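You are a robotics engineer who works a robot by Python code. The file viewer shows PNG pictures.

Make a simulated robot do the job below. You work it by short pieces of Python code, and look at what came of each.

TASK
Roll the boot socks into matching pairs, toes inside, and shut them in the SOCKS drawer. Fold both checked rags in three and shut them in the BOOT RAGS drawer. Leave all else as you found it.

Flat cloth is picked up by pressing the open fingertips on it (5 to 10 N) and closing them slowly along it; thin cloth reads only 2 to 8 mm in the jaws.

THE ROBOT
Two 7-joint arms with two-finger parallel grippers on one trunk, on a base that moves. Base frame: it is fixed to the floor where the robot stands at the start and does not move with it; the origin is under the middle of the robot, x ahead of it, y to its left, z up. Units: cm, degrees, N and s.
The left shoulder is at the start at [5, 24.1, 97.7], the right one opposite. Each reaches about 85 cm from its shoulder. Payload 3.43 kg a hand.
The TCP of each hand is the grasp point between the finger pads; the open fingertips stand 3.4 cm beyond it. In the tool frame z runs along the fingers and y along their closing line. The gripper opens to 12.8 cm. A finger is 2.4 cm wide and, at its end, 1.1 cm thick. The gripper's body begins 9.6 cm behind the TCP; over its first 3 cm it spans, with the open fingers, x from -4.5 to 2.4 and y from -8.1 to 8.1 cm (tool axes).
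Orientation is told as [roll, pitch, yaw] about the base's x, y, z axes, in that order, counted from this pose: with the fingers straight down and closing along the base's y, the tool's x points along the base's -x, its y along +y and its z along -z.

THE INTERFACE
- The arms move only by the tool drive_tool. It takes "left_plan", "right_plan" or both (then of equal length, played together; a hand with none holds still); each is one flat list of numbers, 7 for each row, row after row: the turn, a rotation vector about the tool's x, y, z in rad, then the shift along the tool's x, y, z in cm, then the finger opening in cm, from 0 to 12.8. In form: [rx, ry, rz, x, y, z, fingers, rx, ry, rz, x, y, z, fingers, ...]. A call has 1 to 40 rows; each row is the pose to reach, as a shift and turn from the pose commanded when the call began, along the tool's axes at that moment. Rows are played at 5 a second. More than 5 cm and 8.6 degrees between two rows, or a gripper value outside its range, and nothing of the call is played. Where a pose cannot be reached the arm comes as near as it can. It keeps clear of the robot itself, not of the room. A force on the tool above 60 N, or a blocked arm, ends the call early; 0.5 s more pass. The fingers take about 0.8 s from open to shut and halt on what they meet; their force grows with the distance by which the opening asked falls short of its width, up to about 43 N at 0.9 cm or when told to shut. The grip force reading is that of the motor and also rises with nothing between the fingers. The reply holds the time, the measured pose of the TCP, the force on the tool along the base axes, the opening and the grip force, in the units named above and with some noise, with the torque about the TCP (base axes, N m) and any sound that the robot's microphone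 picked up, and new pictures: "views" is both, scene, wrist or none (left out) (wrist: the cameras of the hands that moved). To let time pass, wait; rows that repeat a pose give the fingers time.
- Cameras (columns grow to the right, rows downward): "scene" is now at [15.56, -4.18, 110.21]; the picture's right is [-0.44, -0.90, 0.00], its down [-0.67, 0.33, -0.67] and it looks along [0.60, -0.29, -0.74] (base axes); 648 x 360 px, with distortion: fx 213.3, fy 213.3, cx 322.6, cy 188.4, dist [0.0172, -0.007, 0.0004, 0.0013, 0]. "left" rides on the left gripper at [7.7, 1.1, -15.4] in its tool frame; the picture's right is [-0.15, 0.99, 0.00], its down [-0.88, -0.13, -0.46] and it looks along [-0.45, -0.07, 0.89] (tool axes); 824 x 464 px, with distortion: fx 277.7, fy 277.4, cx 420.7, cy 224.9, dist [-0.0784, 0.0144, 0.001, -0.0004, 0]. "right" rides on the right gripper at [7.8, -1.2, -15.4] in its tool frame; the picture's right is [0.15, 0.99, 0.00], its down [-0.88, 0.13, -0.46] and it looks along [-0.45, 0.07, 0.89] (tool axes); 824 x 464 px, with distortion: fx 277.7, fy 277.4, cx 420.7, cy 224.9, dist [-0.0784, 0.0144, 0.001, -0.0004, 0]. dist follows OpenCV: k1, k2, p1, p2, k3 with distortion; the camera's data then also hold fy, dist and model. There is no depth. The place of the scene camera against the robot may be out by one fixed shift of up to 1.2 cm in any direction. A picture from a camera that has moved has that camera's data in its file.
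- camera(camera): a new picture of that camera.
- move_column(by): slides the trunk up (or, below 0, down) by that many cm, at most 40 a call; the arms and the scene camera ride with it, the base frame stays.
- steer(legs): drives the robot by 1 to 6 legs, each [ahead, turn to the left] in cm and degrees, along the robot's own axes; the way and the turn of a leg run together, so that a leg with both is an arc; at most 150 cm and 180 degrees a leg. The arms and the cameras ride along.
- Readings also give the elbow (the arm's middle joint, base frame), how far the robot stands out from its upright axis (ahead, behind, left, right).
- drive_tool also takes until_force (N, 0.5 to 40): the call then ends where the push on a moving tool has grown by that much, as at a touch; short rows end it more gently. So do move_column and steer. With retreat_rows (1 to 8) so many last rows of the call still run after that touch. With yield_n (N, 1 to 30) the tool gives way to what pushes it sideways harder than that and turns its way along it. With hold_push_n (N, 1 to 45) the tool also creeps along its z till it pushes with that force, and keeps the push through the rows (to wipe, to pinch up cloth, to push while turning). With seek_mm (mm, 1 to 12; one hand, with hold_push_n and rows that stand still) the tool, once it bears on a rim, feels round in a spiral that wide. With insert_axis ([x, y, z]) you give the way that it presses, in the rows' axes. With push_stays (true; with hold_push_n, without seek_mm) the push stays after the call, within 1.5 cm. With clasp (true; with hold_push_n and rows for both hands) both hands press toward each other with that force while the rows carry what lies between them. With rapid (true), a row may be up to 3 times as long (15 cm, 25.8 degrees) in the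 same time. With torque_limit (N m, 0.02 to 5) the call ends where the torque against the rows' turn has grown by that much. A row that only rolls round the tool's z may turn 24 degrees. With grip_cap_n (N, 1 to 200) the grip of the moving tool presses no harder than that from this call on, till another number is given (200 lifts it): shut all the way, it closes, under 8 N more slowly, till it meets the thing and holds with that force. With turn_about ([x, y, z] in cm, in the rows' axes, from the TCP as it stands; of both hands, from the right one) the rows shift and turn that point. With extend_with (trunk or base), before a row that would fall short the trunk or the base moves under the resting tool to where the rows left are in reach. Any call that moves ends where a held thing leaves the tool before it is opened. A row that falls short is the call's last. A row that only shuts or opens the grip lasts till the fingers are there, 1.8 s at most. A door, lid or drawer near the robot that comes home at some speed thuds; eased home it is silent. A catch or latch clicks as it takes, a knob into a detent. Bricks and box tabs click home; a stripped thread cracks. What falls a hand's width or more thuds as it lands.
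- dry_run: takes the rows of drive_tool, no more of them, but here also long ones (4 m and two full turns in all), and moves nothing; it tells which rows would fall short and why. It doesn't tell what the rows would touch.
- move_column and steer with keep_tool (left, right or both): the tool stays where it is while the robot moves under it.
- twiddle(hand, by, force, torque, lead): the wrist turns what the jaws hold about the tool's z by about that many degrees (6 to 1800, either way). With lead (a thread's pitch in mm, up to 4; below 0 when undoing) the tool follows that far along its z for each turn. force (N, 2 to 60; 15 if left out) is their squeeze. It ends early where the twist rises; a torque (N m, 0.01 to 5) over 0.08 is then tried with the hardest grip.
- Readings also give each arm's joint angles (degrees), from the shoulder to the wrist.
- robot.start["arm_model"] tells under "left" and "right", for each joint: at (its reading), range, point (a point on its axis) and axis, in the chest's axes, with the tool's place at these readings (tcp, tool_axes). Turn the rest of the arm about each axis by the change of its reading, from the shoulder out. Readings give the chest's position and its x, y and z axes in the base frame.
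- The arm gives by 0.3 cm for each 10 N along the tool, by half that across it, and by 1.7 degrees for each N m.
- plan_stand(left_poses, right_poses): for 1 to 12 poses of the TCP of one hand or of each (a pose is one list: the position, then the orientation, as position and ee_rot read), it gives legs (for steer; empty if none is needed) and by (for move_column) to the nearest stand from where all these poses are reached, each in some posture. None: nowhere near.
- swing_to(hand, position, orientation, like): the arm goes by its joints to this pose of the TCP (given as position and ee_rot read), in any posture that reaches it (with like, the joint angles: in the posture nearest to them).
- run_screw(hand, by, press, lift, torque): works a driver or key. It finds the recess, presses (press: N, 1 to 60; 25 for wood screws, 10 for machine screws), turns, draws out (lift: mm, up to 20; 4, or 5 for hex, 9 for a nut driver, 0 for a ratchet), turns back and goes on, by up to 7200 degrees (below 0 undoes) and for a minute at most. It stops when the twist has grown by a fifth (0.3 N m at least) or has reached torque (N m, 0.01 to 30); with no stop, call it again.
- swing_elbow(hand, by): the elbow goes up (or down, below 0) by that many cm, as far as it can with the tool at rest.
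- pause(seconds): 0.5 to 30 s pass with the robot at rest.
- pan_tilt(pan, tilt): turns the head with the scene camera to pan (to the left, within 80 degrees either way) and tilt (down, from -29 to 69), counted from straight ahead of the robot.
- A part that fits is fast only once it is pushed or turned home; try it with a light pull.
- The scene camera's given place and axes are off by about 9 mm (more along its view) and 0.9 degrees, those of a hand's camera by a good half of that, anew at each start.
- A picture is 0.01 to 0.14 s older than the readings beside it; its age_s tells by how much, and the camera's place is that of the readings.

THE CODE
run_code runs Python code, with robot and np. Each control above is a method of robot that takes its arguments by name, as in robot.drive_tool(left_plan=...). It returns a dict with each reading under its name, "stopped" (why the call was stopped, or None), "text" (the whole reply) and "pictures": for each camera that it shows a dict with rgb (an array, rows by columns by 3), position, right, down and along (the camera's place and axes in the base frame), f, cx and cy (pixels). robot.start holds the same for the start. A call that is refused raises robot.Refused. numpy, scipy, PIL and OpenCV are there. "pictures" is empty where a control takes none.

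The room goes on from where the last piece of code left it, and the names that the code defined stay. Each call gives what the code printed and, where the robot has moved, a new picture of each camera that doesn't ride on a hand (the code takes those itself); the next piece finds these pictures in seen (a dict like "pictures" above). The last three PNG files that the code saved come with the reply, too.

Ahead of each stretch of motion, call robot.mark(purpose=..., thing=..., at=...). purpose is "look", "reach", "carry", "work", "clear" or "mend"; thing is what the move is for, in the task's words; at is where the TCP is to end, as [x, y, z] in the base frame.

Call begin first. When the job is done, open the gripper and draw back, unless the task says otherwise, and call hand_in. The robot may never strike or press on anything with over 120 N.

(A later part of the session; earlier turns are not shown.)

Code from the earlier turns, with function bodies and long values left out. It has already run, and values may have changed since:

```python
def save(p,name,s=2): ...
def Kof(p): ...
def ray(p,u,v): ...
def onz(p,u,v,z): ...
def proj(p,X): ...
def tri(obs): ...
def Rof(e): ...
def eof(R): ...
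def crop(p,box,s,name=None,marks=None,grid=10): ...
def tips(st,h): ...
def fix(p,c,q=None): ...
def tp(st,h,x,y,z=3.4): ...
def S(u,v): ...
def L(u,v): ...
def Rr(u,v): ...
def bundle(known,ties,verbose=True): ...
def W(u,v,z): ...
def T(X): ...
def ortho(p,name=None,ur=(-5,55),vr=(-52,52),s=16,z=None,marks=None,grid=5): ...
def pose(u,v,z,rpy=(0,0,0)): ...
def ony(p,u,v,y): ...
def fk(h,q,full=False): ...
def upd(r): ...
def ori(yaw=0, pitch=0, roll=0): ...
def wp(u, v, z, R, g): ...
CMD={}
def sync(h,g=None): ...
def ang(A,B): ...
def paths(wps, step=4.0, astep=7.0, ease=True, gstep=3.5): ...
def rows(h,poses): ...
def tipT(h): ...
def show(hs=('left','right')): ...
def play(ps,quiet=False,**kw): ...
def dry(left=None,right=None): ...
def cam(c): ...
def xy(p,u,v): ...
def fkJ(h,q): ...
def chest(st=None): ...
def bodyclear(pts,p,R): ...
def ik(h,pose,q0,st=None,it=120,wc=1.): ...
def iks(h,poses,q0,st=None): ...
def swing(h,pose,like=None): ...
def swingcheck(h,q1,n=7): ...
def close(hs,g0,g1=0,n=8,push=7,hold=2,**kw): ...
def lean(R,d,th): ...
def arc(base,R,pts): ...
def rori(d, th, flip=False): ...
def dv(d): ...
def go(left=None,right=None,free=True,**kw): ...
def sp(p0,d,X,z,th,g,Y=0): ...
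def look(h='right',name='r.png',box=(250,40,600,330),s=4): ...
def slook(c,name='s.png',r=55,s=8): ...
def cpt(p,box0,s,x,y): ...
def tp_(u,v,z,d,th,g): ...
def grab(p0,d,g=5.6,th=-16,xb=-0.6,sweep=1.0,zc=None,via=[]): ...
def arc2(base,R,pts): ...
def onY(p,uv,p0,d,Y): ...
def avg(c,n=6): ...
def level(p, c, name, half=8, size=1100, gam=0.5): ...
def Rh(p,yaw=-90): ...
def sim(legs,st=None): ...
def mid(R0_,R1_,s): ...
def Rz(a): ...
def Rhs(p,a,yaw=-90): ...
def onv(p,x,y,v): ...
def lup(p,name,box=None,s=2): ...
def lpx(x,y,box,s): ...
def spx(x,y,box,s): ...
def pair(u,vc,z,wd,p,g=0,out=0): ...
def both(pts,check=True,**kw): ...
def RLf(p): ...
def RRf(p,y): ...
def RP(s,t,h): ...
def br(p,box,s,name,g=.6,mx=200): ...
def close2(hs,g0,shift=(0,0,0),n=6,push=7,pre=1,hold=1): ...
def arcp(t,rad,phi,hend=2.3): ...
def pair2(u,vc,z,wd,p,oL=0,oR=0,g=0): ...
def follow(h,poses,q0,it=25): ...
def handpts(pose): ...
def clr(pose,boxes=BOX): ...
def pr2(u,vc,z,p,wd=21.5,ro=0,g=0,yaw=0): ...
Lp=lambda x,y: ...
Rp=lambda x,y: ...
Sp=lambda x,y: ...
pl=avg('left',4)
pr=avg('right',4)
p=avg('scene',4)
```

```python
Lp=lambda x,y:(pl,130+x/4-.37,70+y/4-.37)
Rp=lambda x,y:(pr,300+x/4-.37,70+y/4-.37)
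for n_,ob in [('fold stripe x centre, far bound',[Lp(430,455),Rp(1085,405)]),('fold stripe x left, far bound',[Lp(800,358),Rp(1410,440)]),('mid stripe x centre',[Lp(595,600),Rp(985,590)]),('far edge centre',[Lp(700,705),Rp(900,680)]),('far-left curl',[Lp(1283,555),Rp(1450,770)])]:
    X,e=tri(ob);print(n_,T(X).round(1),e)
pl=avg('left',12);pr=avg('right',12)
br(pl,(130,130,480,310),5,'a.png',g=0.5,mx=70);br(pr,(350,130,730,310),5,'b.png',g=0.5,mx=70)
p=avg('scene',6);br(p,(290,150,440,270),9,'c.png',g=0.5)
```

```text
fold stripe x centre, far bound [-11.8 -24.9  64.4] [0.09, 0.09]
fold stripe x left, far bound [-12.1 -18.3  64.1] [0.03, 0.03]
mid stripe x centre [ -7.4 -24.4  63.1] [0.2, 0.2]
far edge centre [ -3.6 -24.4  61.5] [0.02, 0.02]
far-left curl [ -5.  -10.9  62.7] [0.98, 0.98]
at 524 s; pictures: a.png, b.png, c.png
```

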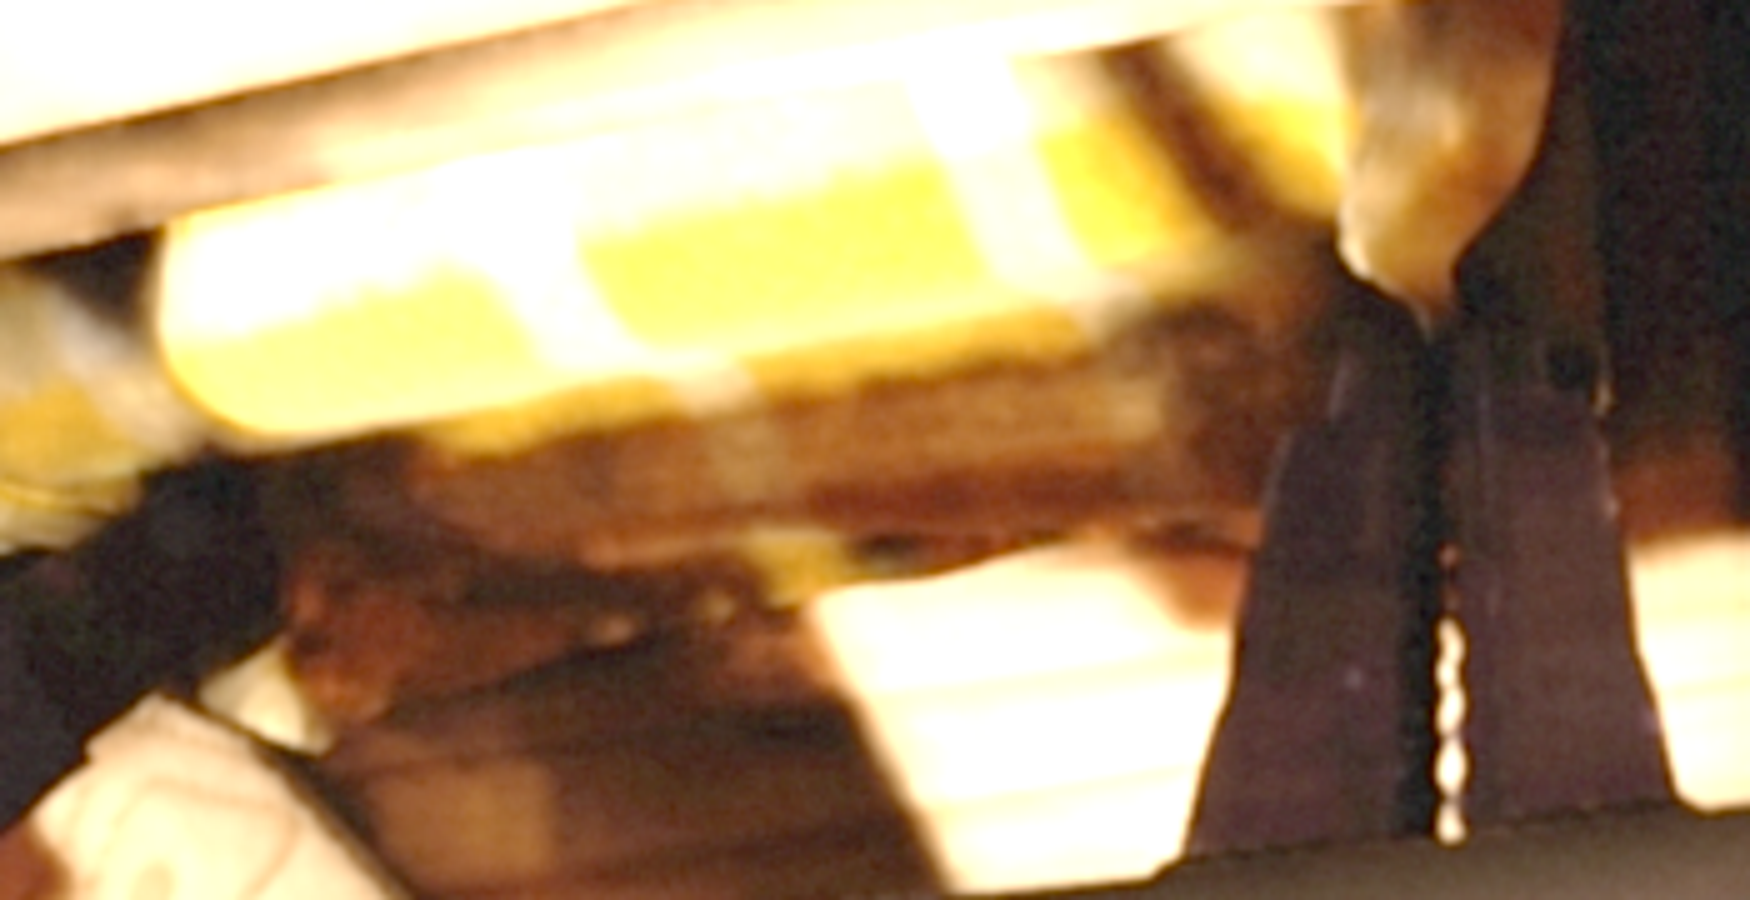

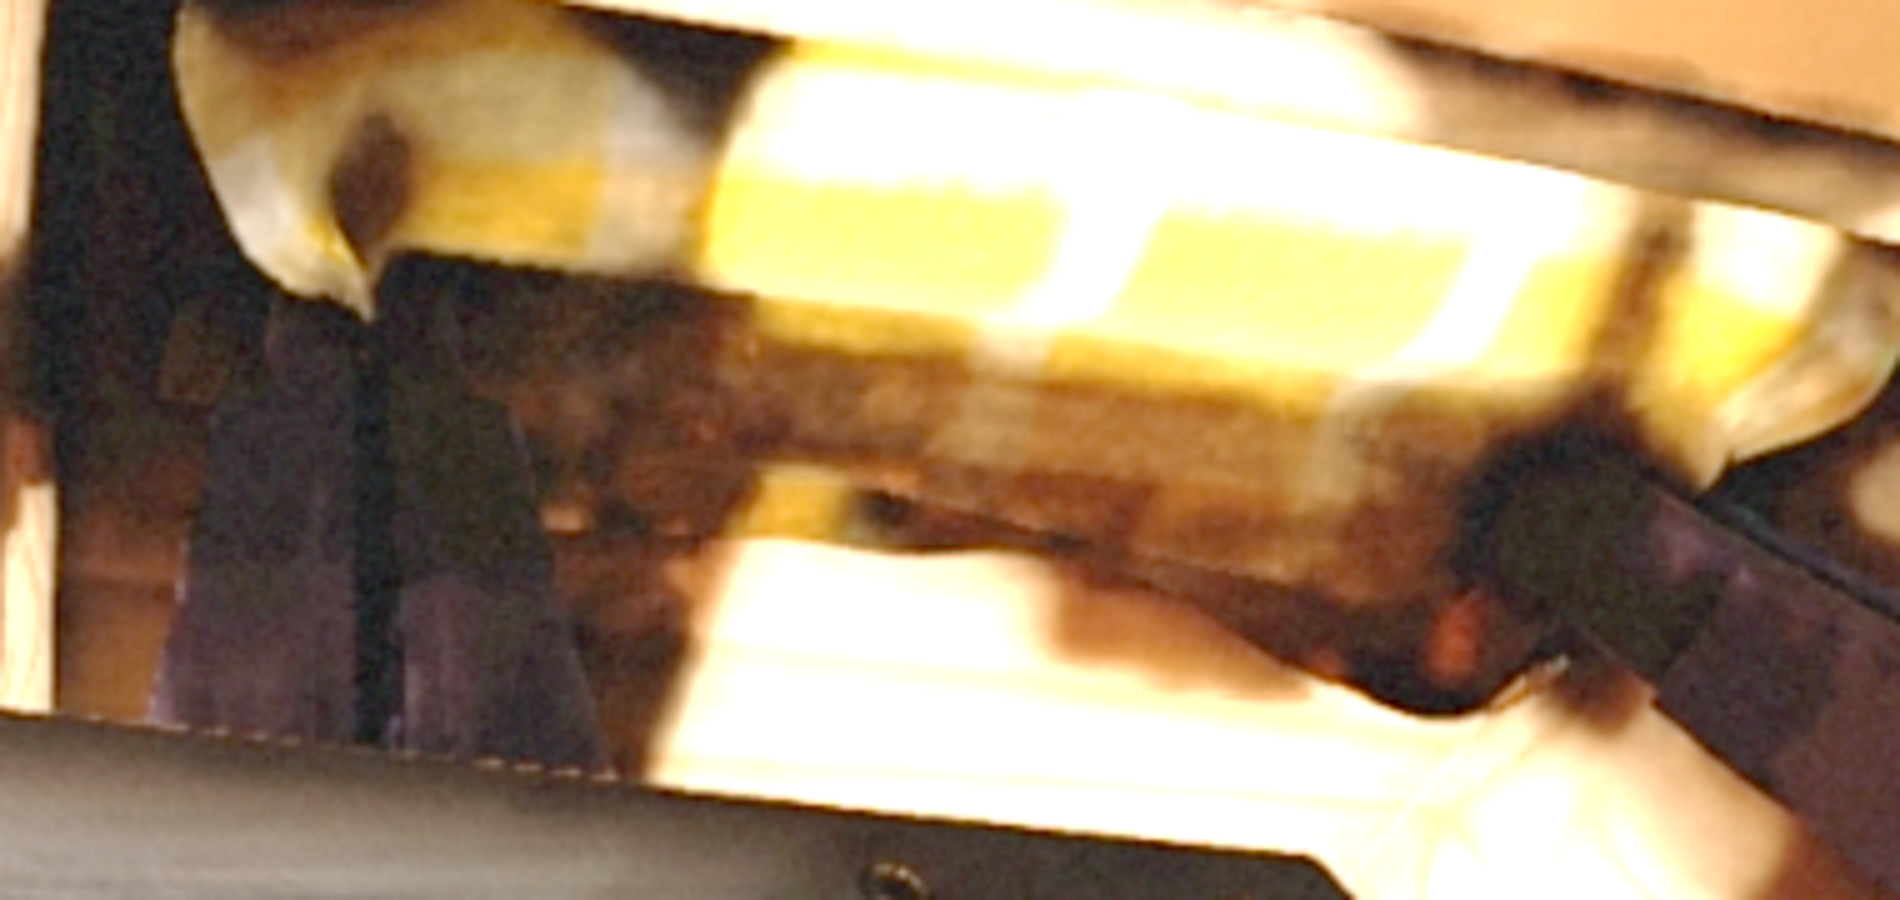

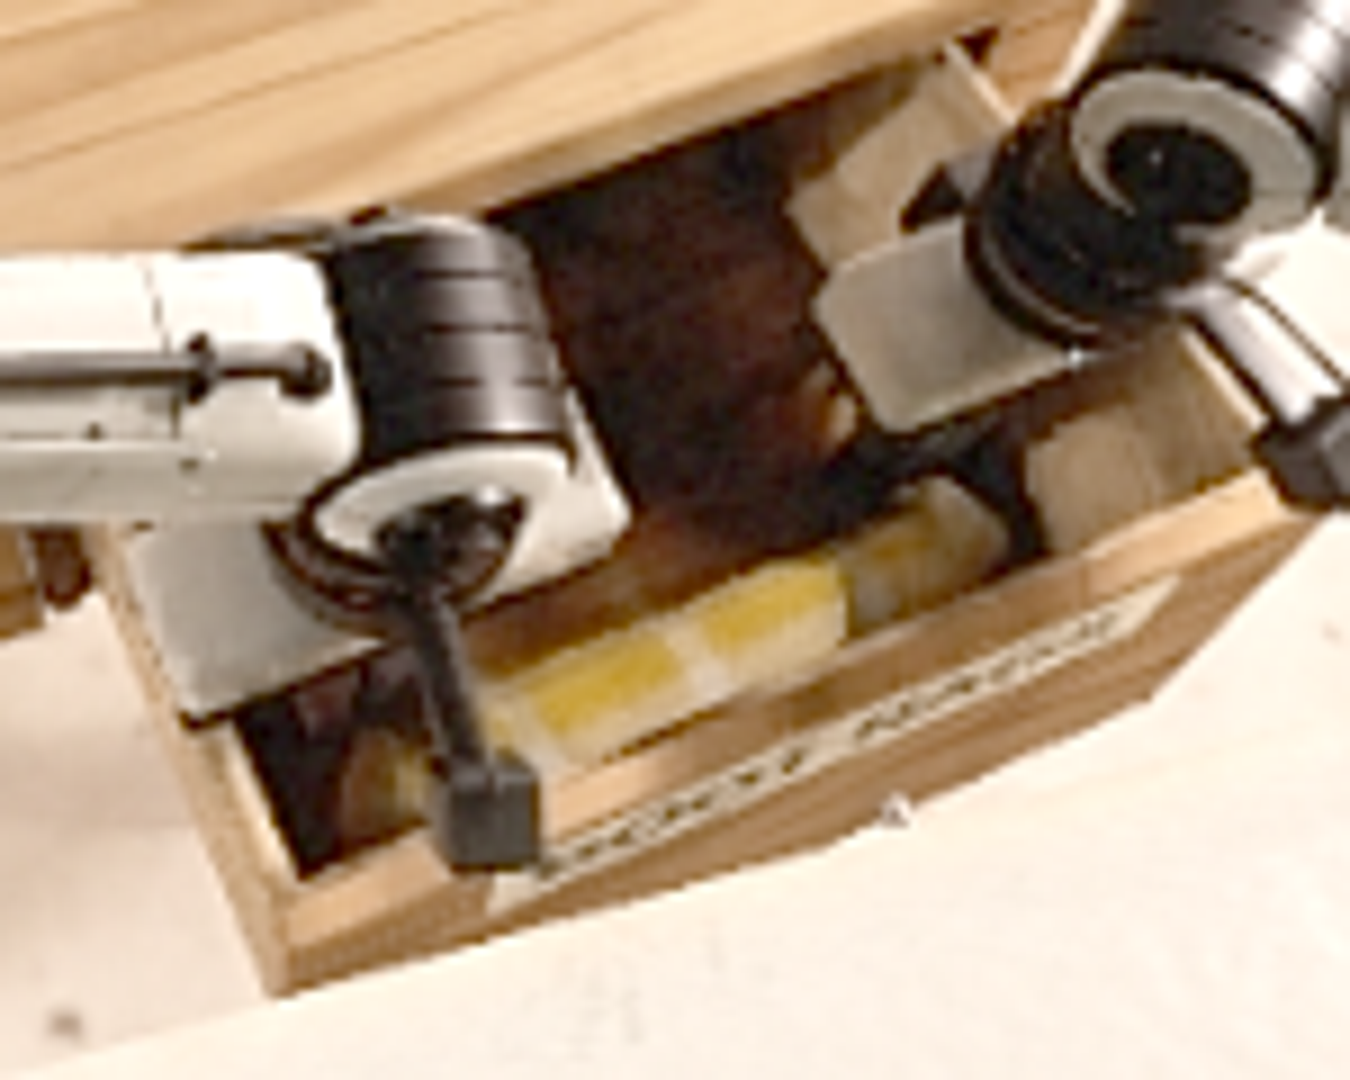

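```python
robot.mark(purpose='mend',thing='yellow checked rag',at=[float(x) for x in pr2(-7.4,-24.0,63.4,8)[1][0]])
r=both([pr2(-7.0,-24.1,68,8,21.4),pr2(-4.0,-24.1,70.3,10,21.4),pr2(-3.8,-24.1,67.6,10,21.4),pr2(-5.5,-24.1,65.3,9,21.4),pr2(-7.4,-24.1,63.4,8,21.4)],step=1.3)
pl=avg('left',8);pr=avg('right',8)
br(pl,(130,70,560,310),4,'a.png',g=0.45,mx=170);br(pr,(300,70,730,310),4,'b.png',g=0.45,mx=170)
```

```text
rows 15 stopped None ["left joints allow a turn about the tool's z of: [270.0, -100.0]", "right joints allow a turn about the tool's z of: [190.0, -220.0]"]
left tip [ -7.34 -13.18  63.34] err 0.22 0.1 F [-1.9, -3.4, 0.9] g 0.35 42.6 q [65.9, -8.6, -112.4, 72.0, 62.8, -67.6, 100.8] elb [ -9.  14. 103.]
right tip [ -7.4  -34.68  63.29] err 0.15 0.4 F [0.5, 1.7, 1.1] g 0.24 43.3 q [23.7, 53.2, -52.3, 100.5, 47.9, -69.6, 31.9] elb [-37. -48.  98.]
at 527 s; pictures: scene, a.png, b.png
```

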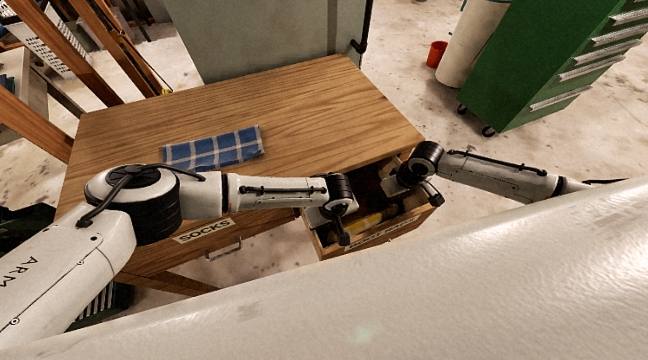

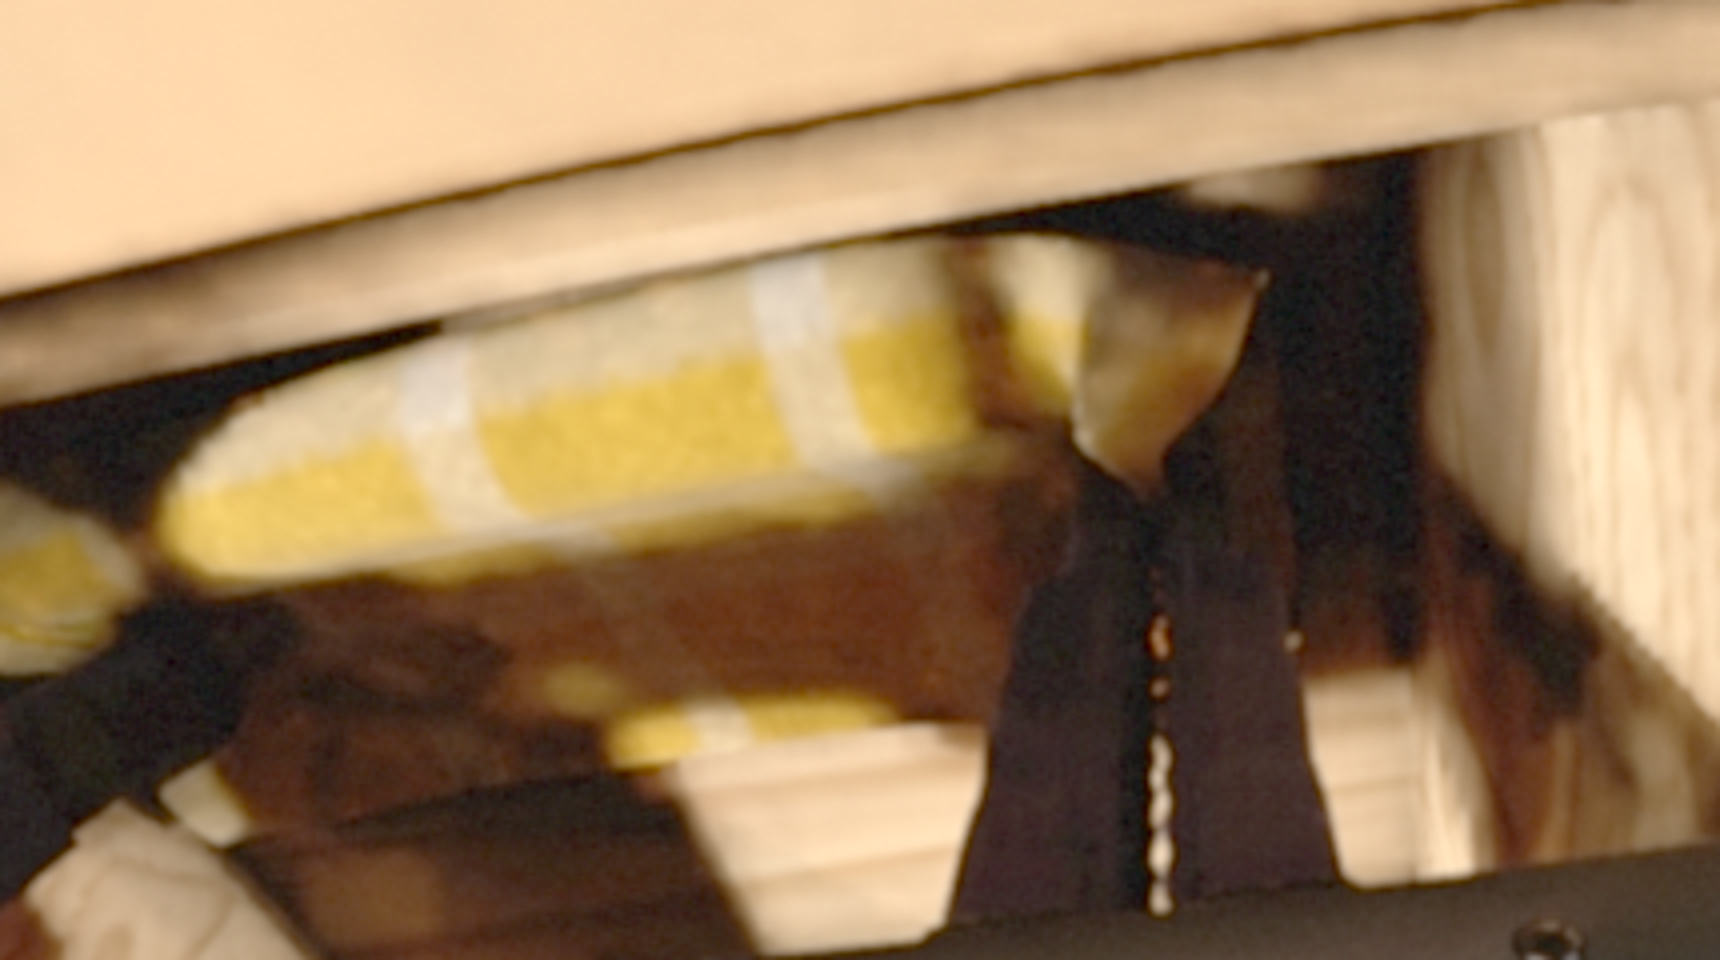

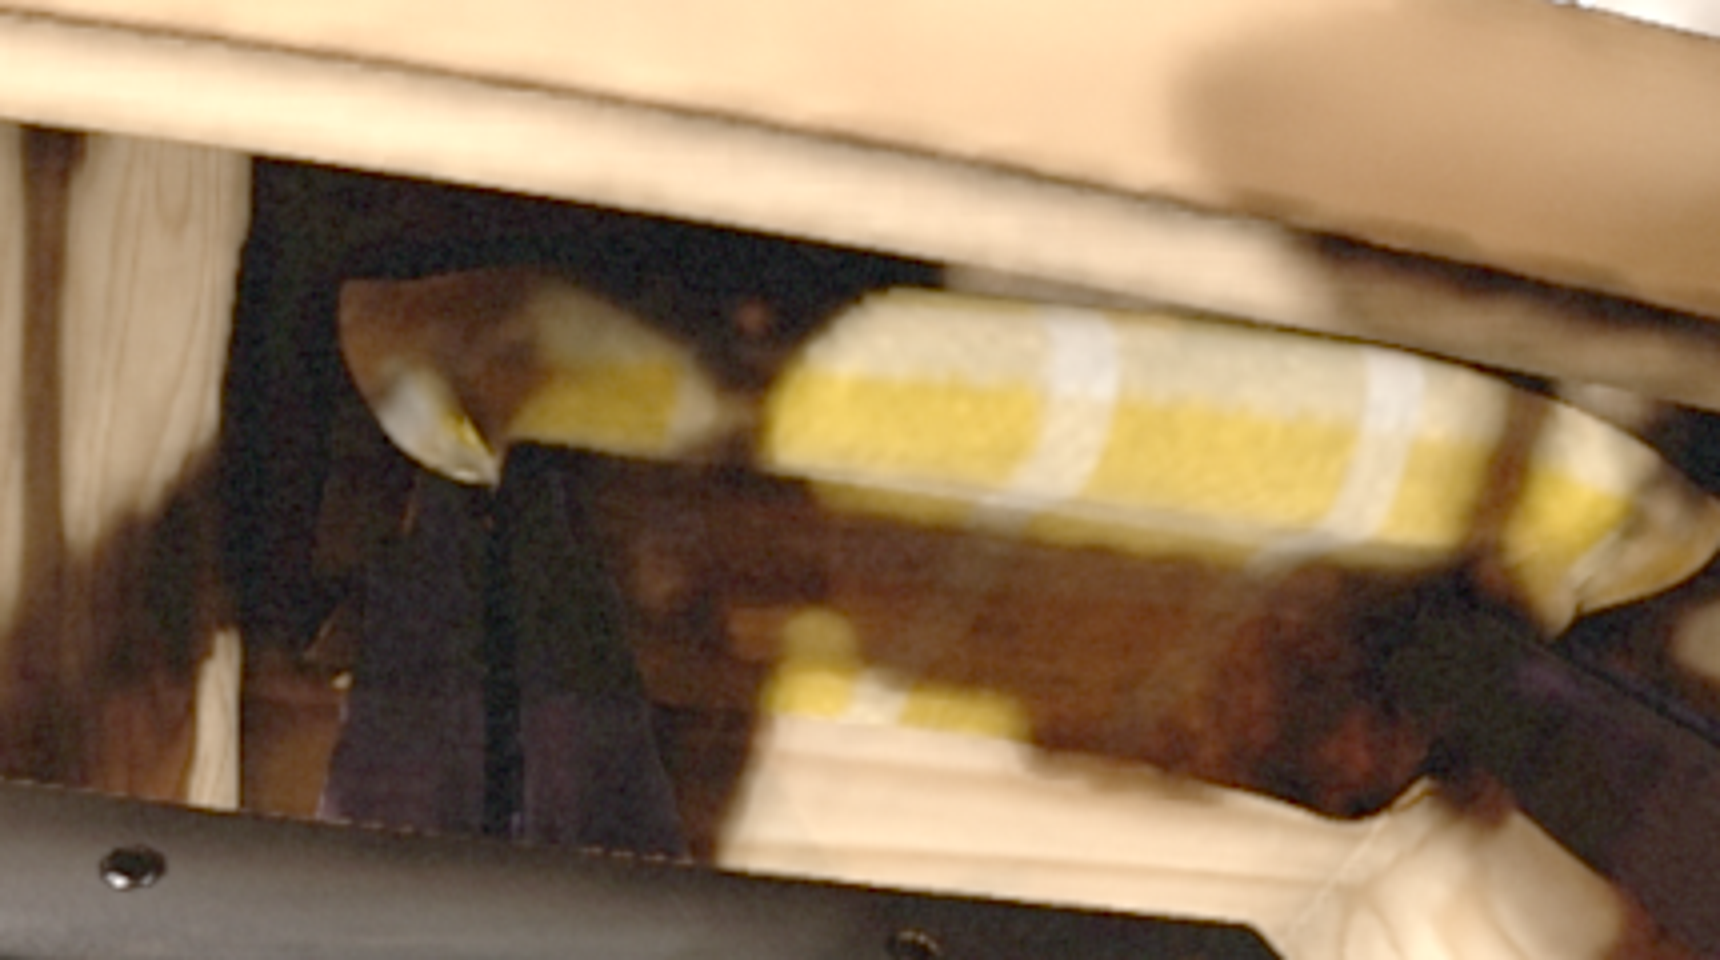

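```python
robot.mark(purpose='clear',thing='yellow checked rag',at=[float(x) for x in pr2(-7.4,-24.1,80,8)[1][0]])
r=play({h:[(CMD[h][0],CMD[h][1],3.6)] for h in('left','right')},quiet=True)
r=both([pr2(-7.2,-24.1,68,8,21.4,0,3.6),pr2(-6.0,-24.1,80,8,21.4,0,3.8)],step=3.2)
pl=avg('left',8);pr=avg('right',8)
br(pl,(200,70,520,290),5,'a.png',g=0.45,mx=170);br(pr,(340,70,660,290),5,'b.png',g=0.45,mx=170)
```

```text
rows 7 stopped None ["left joints allow a turn about the tool's z of: [270.0, -90.0]", "right joints allow a turn about the tool's z of: [150.0, -210.0]"]
left tip [ -5.99 -13.24  79.94] err 0.17 0.2 F [0.1, -2.3, 1.7] g 3.65 0.1 q [82.4, -3.4, -98.6, 88.4, 74.8, -83.4, 102.0] elb [ -6.  16. 111.]
right tip [ -6.01 -34.78  79.94] err 0.06 0.1 F [-0.2, 0.8, -0.2] g 3.86 0.1 q [36.9, 59.6, -43.2, 116.0, 62.7, -92.0, 35.6] elb [-35. -51. 103.]
at 530 s; pictures: scene, a.png, b.png
```

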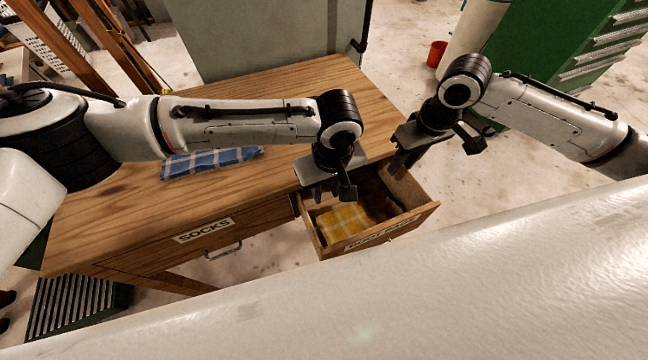

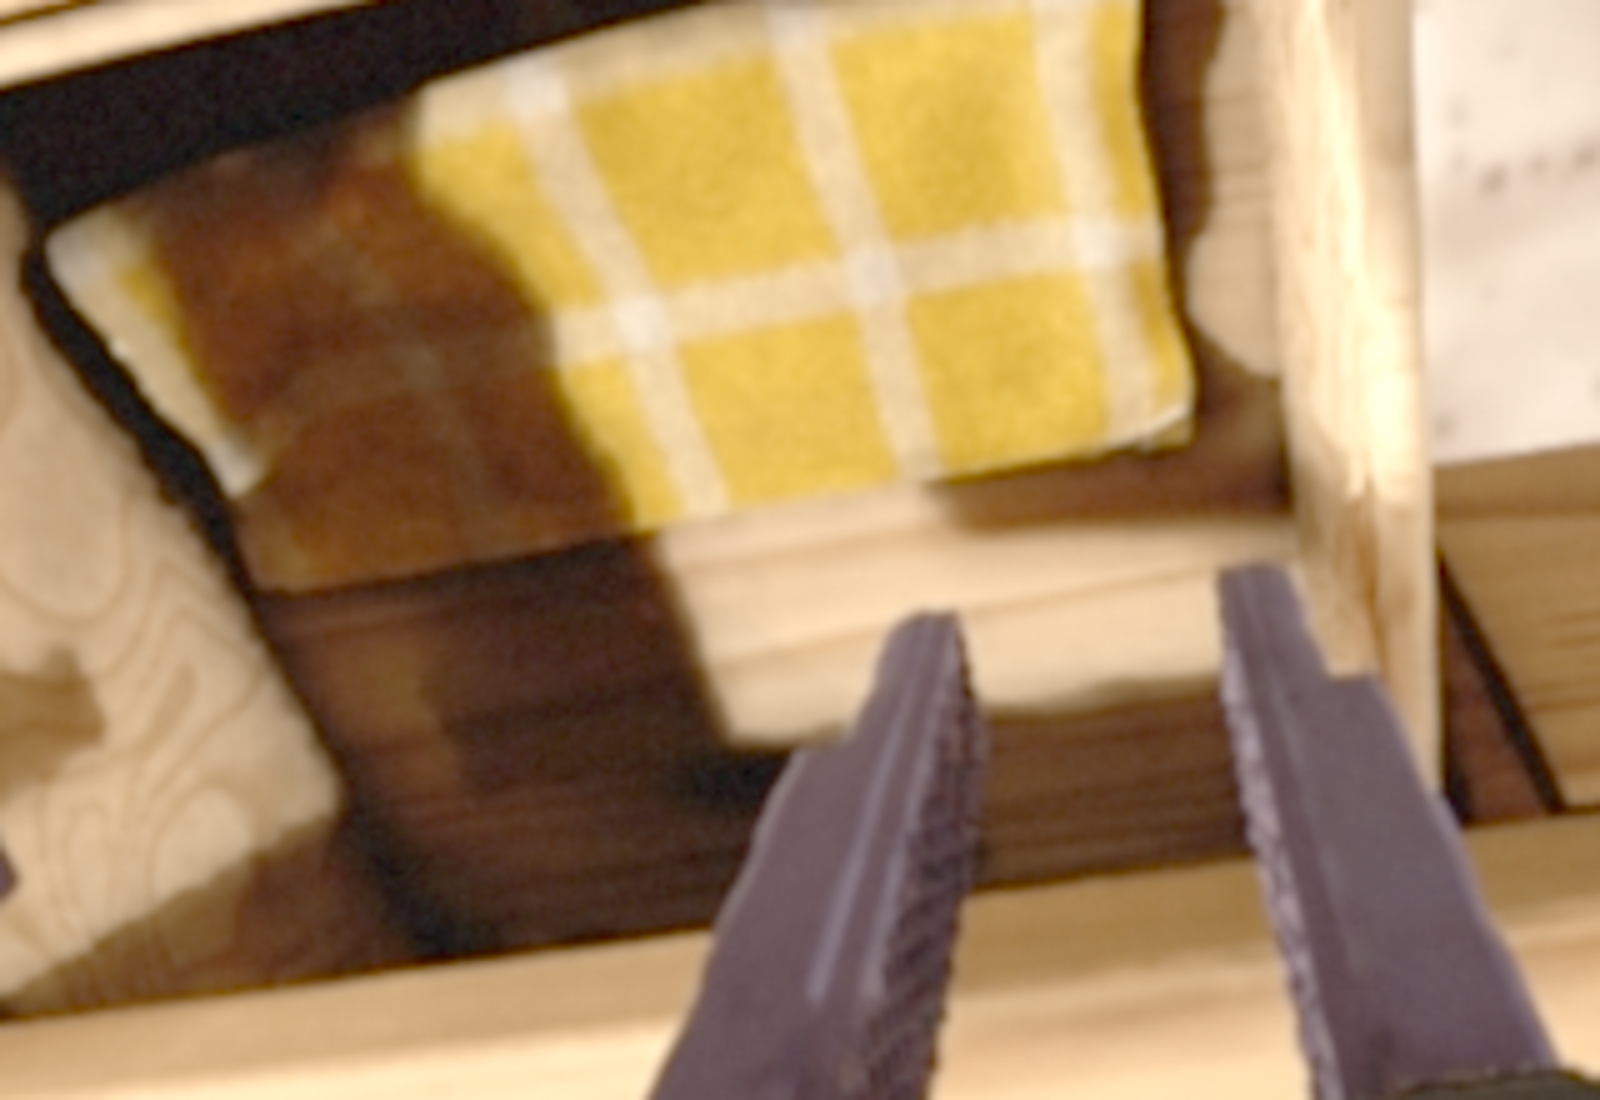

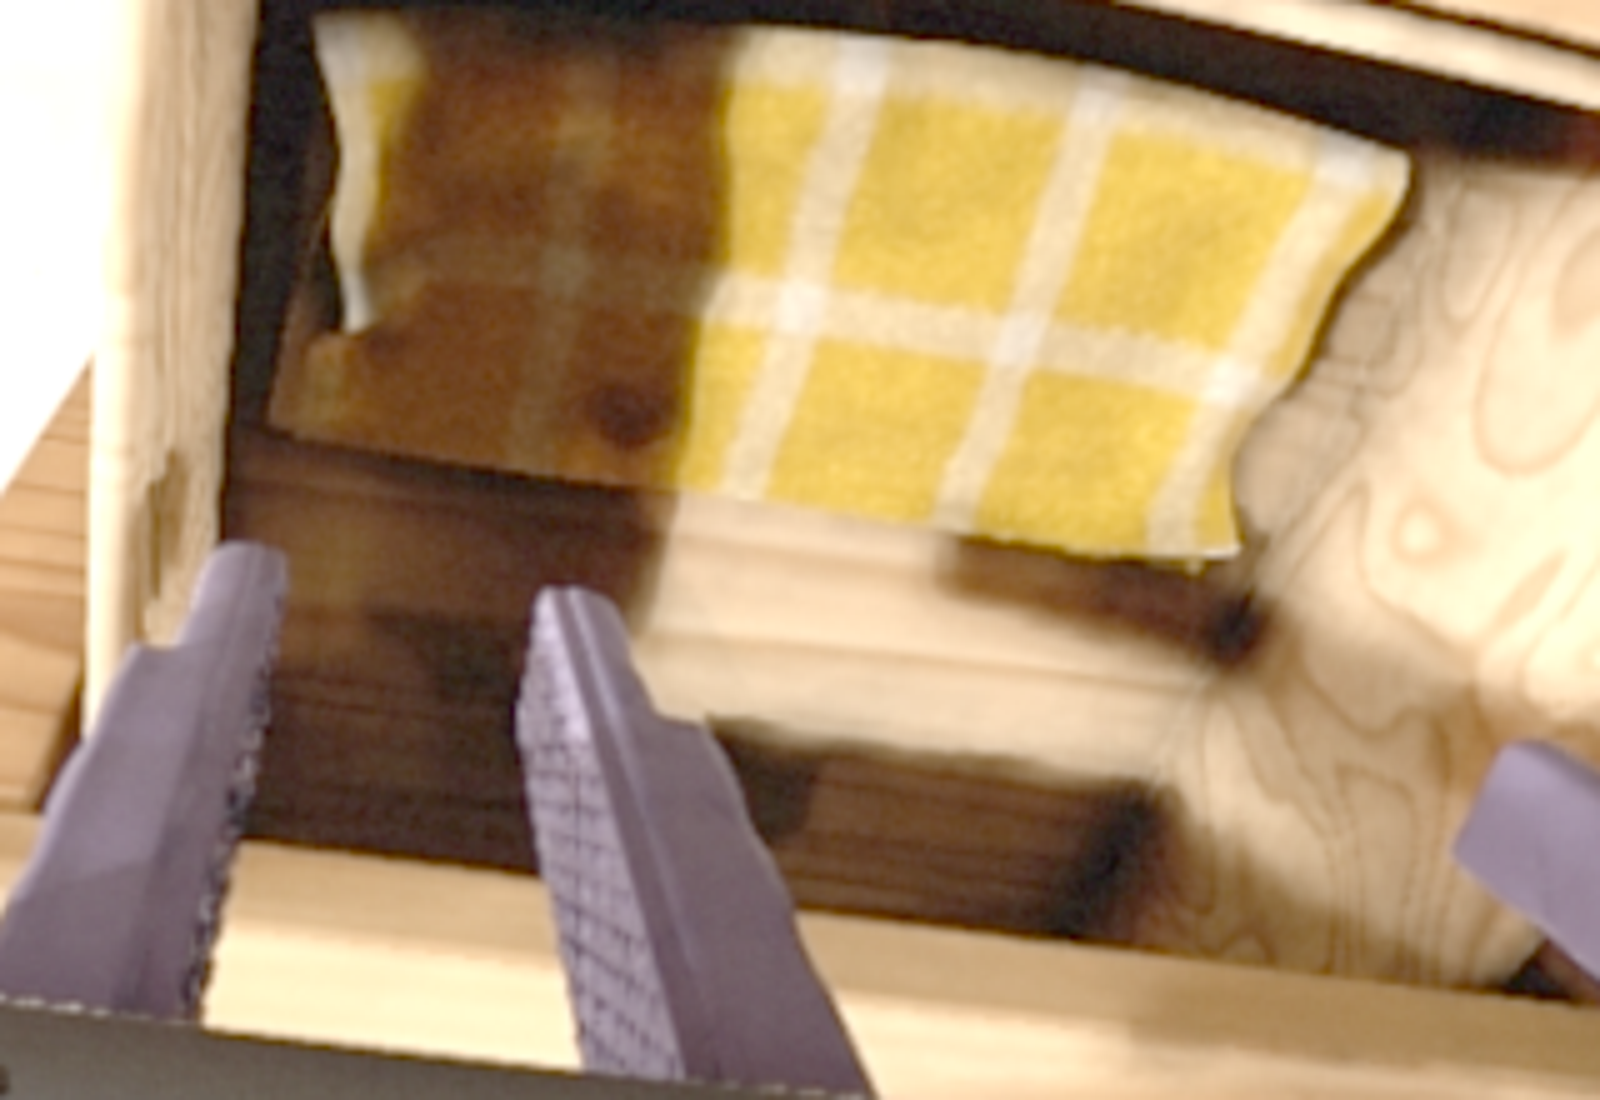

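```python
Lp=lambda x,y:(pl,200+x/5-.4,70+y/5-.4)
Rp=lambda x,y:(pr,340+x/5-.4,70+y/5-.4)
for n_,ob in [('mid c',[Lp(645,325),Rp(805,310)]),('mid l',[Lp(870,280),Rp(1020,345)]),('mid ll',[Lp(1095,245),Rp(1230,385)]),('fold c',[Lp(535,90),Rp(858,55)]),('far c',[Lp(710,512),Rp(740,497)]),('crinkle',[Lp(235,492),Rp(352,327)]),('near right corner',[Lp(48,245),Rp(317,20)]),('far right corner',[Lp(265,592),Rp(270,425)]),('far left corner',[Lp(1190,408),Rp(1238,552)]),('floor shadow',[Lp(725,742),Rp(640,700)])]:
    X,e=tri(ob);print(n_,T(X).round(1),e)
RBL=ori(-5,15,-4);RBR=ori(-5,18,4)
pts=[(wp(-3,-9,86,ori(-1,10,0),3.9),wp(-3,-31,86,ori(-1,10,0),3.9)),(wp(11,12,88,ori(-4,14,-3),4.2),wp(10,-11,88,ori(-4,16,3),4.2)),(wp(20.3,22.4,84.5,RBL,4.2),wp(18.6,-2.0,84.5,RBR,4.2))]
robot.mark(purpose='reach',thing='blue checked rag',at=[float(x) for x in pts[-1][1][0]])
sync('left');sync('right')
r=both(pts)
if r is not None:
    pl=avg('left',3);pr=avg('right',3)
    ortho(pl,'a.png',ur=(8,32),vr=(10,32),s=36,z=80.5,grid=2);ortho(pr,'b.png',ur=(8,32),vr=(-12,10),s=36,z=80.5,grid=2)
    p=avg('scene',4);br(p,(290,150,440,270),8,'c.png',g=0.5)
```

```text
mid c [ -7.3 -24.6  61.5] [0.0, 0.0]
mid l [ -7.4 -18.6  61.4] [0.03, 0.03]
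mid ll [ -7.5 -12.7  62.1] [0.01, 0.01]
fold c [-13.5 -25.3  61.8] [0.14, 0.14]
far c [ -1.7 -24.7  61. ] [0.04, 0.04]
crinkle [ -5.5 -36.4  63.2] [0.03, 0.03]
near right corner [-12.4 -38.1  63. ] [0.04, 0.04]
far right corner [ -1.8 -38.4  61.4] [0.05, 0.05]
far left corner [ -3.3 -10.9  63.2] [0.04, 0.04]
floor shadow [  5.1 -26.2  62. ] [0.15, 0.15]
rows 14 stopped None ["left joints allow a turn about the tool's z of: [210.0, -130.0]", "right joints allow a turn about the tool's z of: [130.0, -220.0]"]
left tip [20.39 22.29 84.64] err 0.19 0.2 F [-1.5, -2.7, 2.3] g 4.24 0.2 q [86.2, 47.6, -93.4, 79.7, 82.7, -68.9, 37.2] elb [-10.  43. 114.]
right tip [18.67 -1.98 84.56] err 0.1 0.2 F [0.2, -0.5, 0.1] g 4.16 0.0 q [71.7, -6.8, -64.7, 50.9, 47.7, -83.4, 48.7] elb [-13. -22. 107.]
at 533 s; pictures: scene, a.png, b.png, c.png
```

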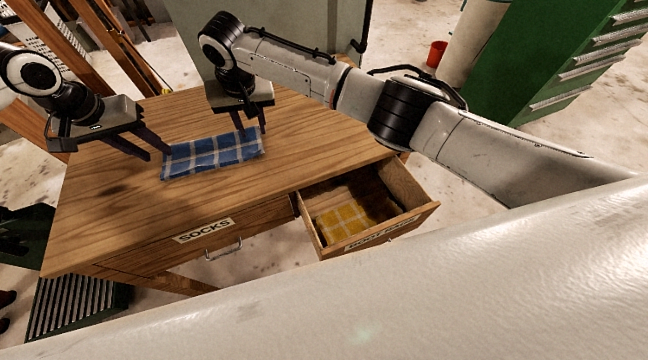

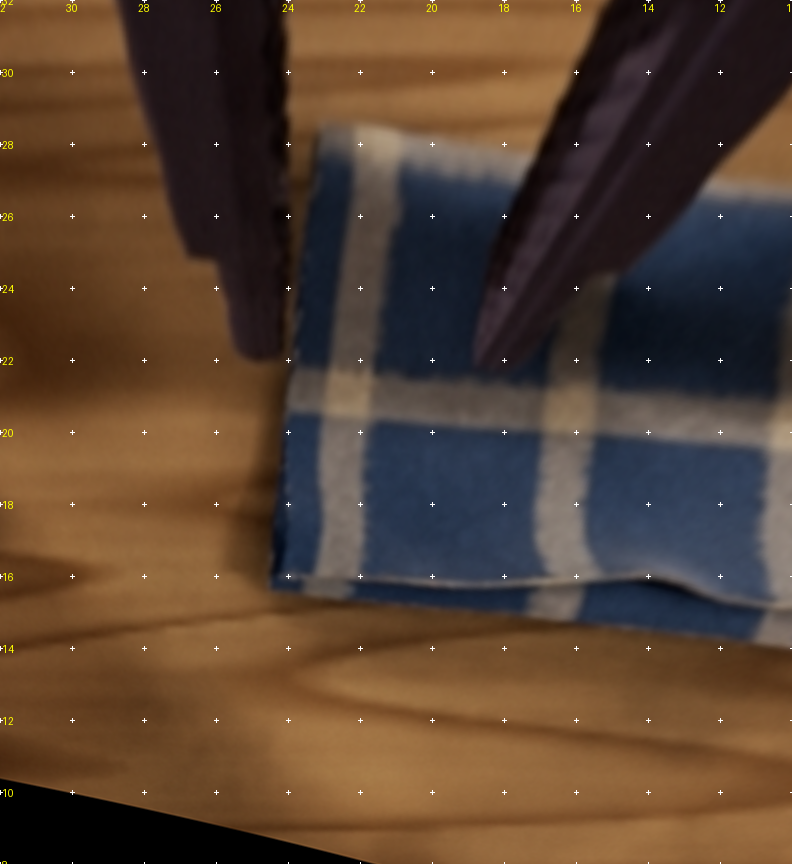

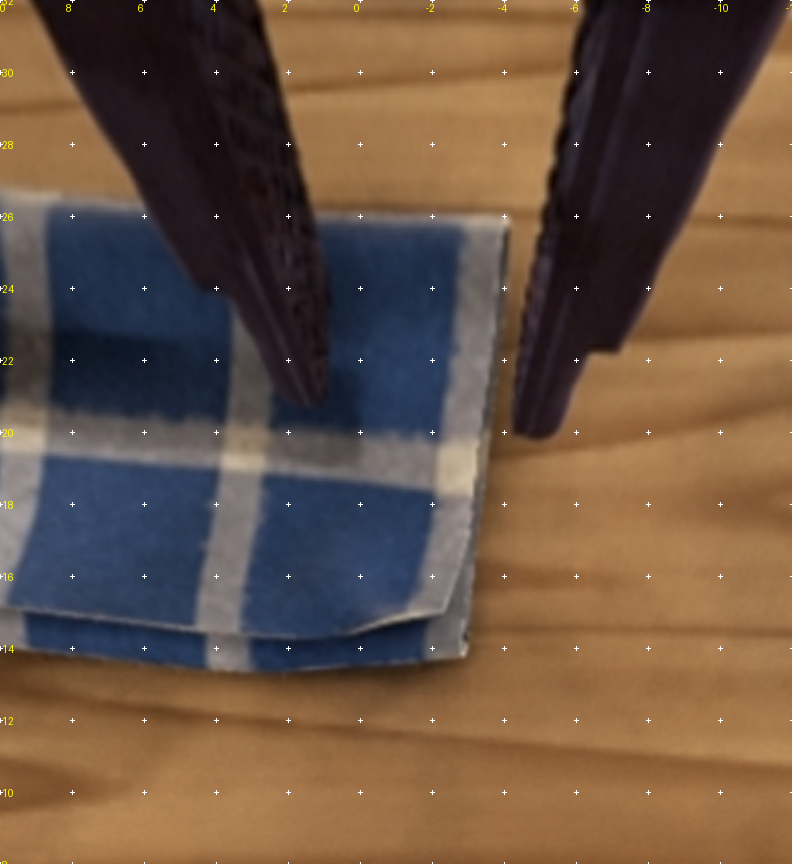

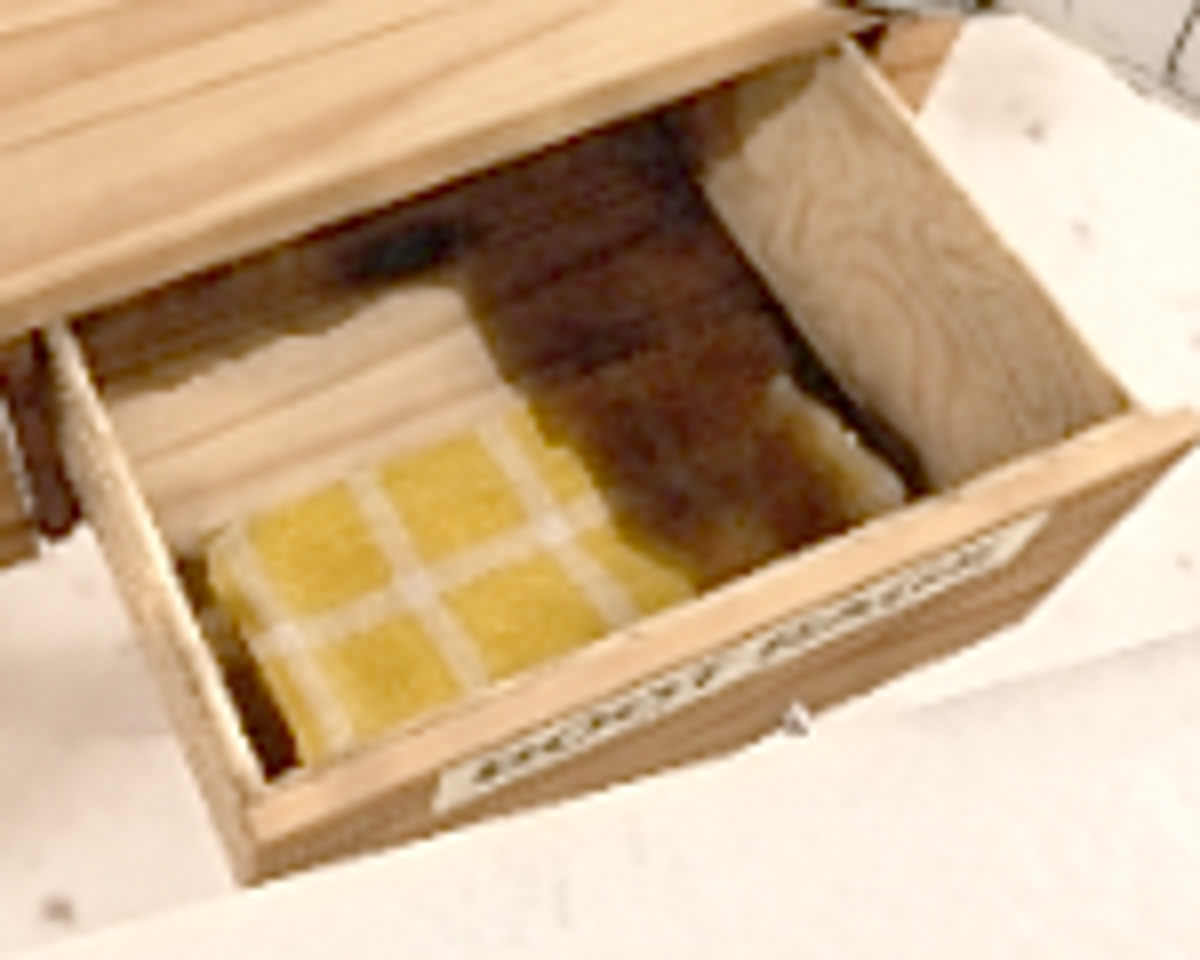

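```python
robot.mark(purpose='reach',thing='blue checked rag',at=[float(x) for x in wp(19.7,-2.2,80.9,RBR,4.2)[0]])
sync('left');sync('right')
r=both([(wp(21.5,22.5,80.9,RBL,4.2),wp(19.7,-2.15,80.95,RBR,4.2))],step=1.6)
r=close2(['left','right'],4.2,{'left':(-0.16,-1.8,0),'right':(0.16,1.8,0)},n=8,push=7,pre=2,hold=2)
pl=avg('left',4);pr=avg('right',4)
br(pl,(330,100,520,290),6,'a.png',g=0.5,mx=170);br(pr,(330,100,520,290),6,'b.png',g=0.5,mx=170)
```

```text
rows 4 stopped None ["left joints allow a turn about the tool's z of: [200.0, -140.0]", "right joints allow a turn about the tool's z of: [130.0, -220.0]"]
left tip [21.53 22.54 80.88] err 0.04 0.3 F [-0.3, -2.1, 2.8] g 4.24 0.0 q [82.1, 45.2, -93.6, 74.4, 81.5, -64.8, 35.0] elb [-10.  41. 112.]
right tip [19.68 -2.21 80.94] err 0.06 0.2 F [-0.9, -0.1, 0.2] g 4.16 0.0 q [69.7, -9.0, -65.2, 43.8, 46.4, -77.8, 45.7] elb [-13. -21. 106.]
rows 12 stopped None ["left joints allow a turn about the tool's z of: [210.0, -130.0]", "right joints allow a turn about the tool's z of: [110.0, -220.0]"]
left tip [21.55 20.67 80.6 ] err 0.37 0.3 F [1.6, 0.0, 6.7] g 0.59 7.3 q [81.6, 42.6, -93.5, 73.6, 80.5, -65.0, 37.1] elb [ -9.  40. 112.]
right tip [20.22 -0.41 80.56] err 0.52 0.6 F [-2.9, -2.5, 8.6] g 0.32 42.9 q [70.6, -13.8, -65.3, 36.3, 45.6, -74.8, 44.0] elb [-13. -18. 107.]
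at 538 s; pictures: scene, a.png, b.png
```

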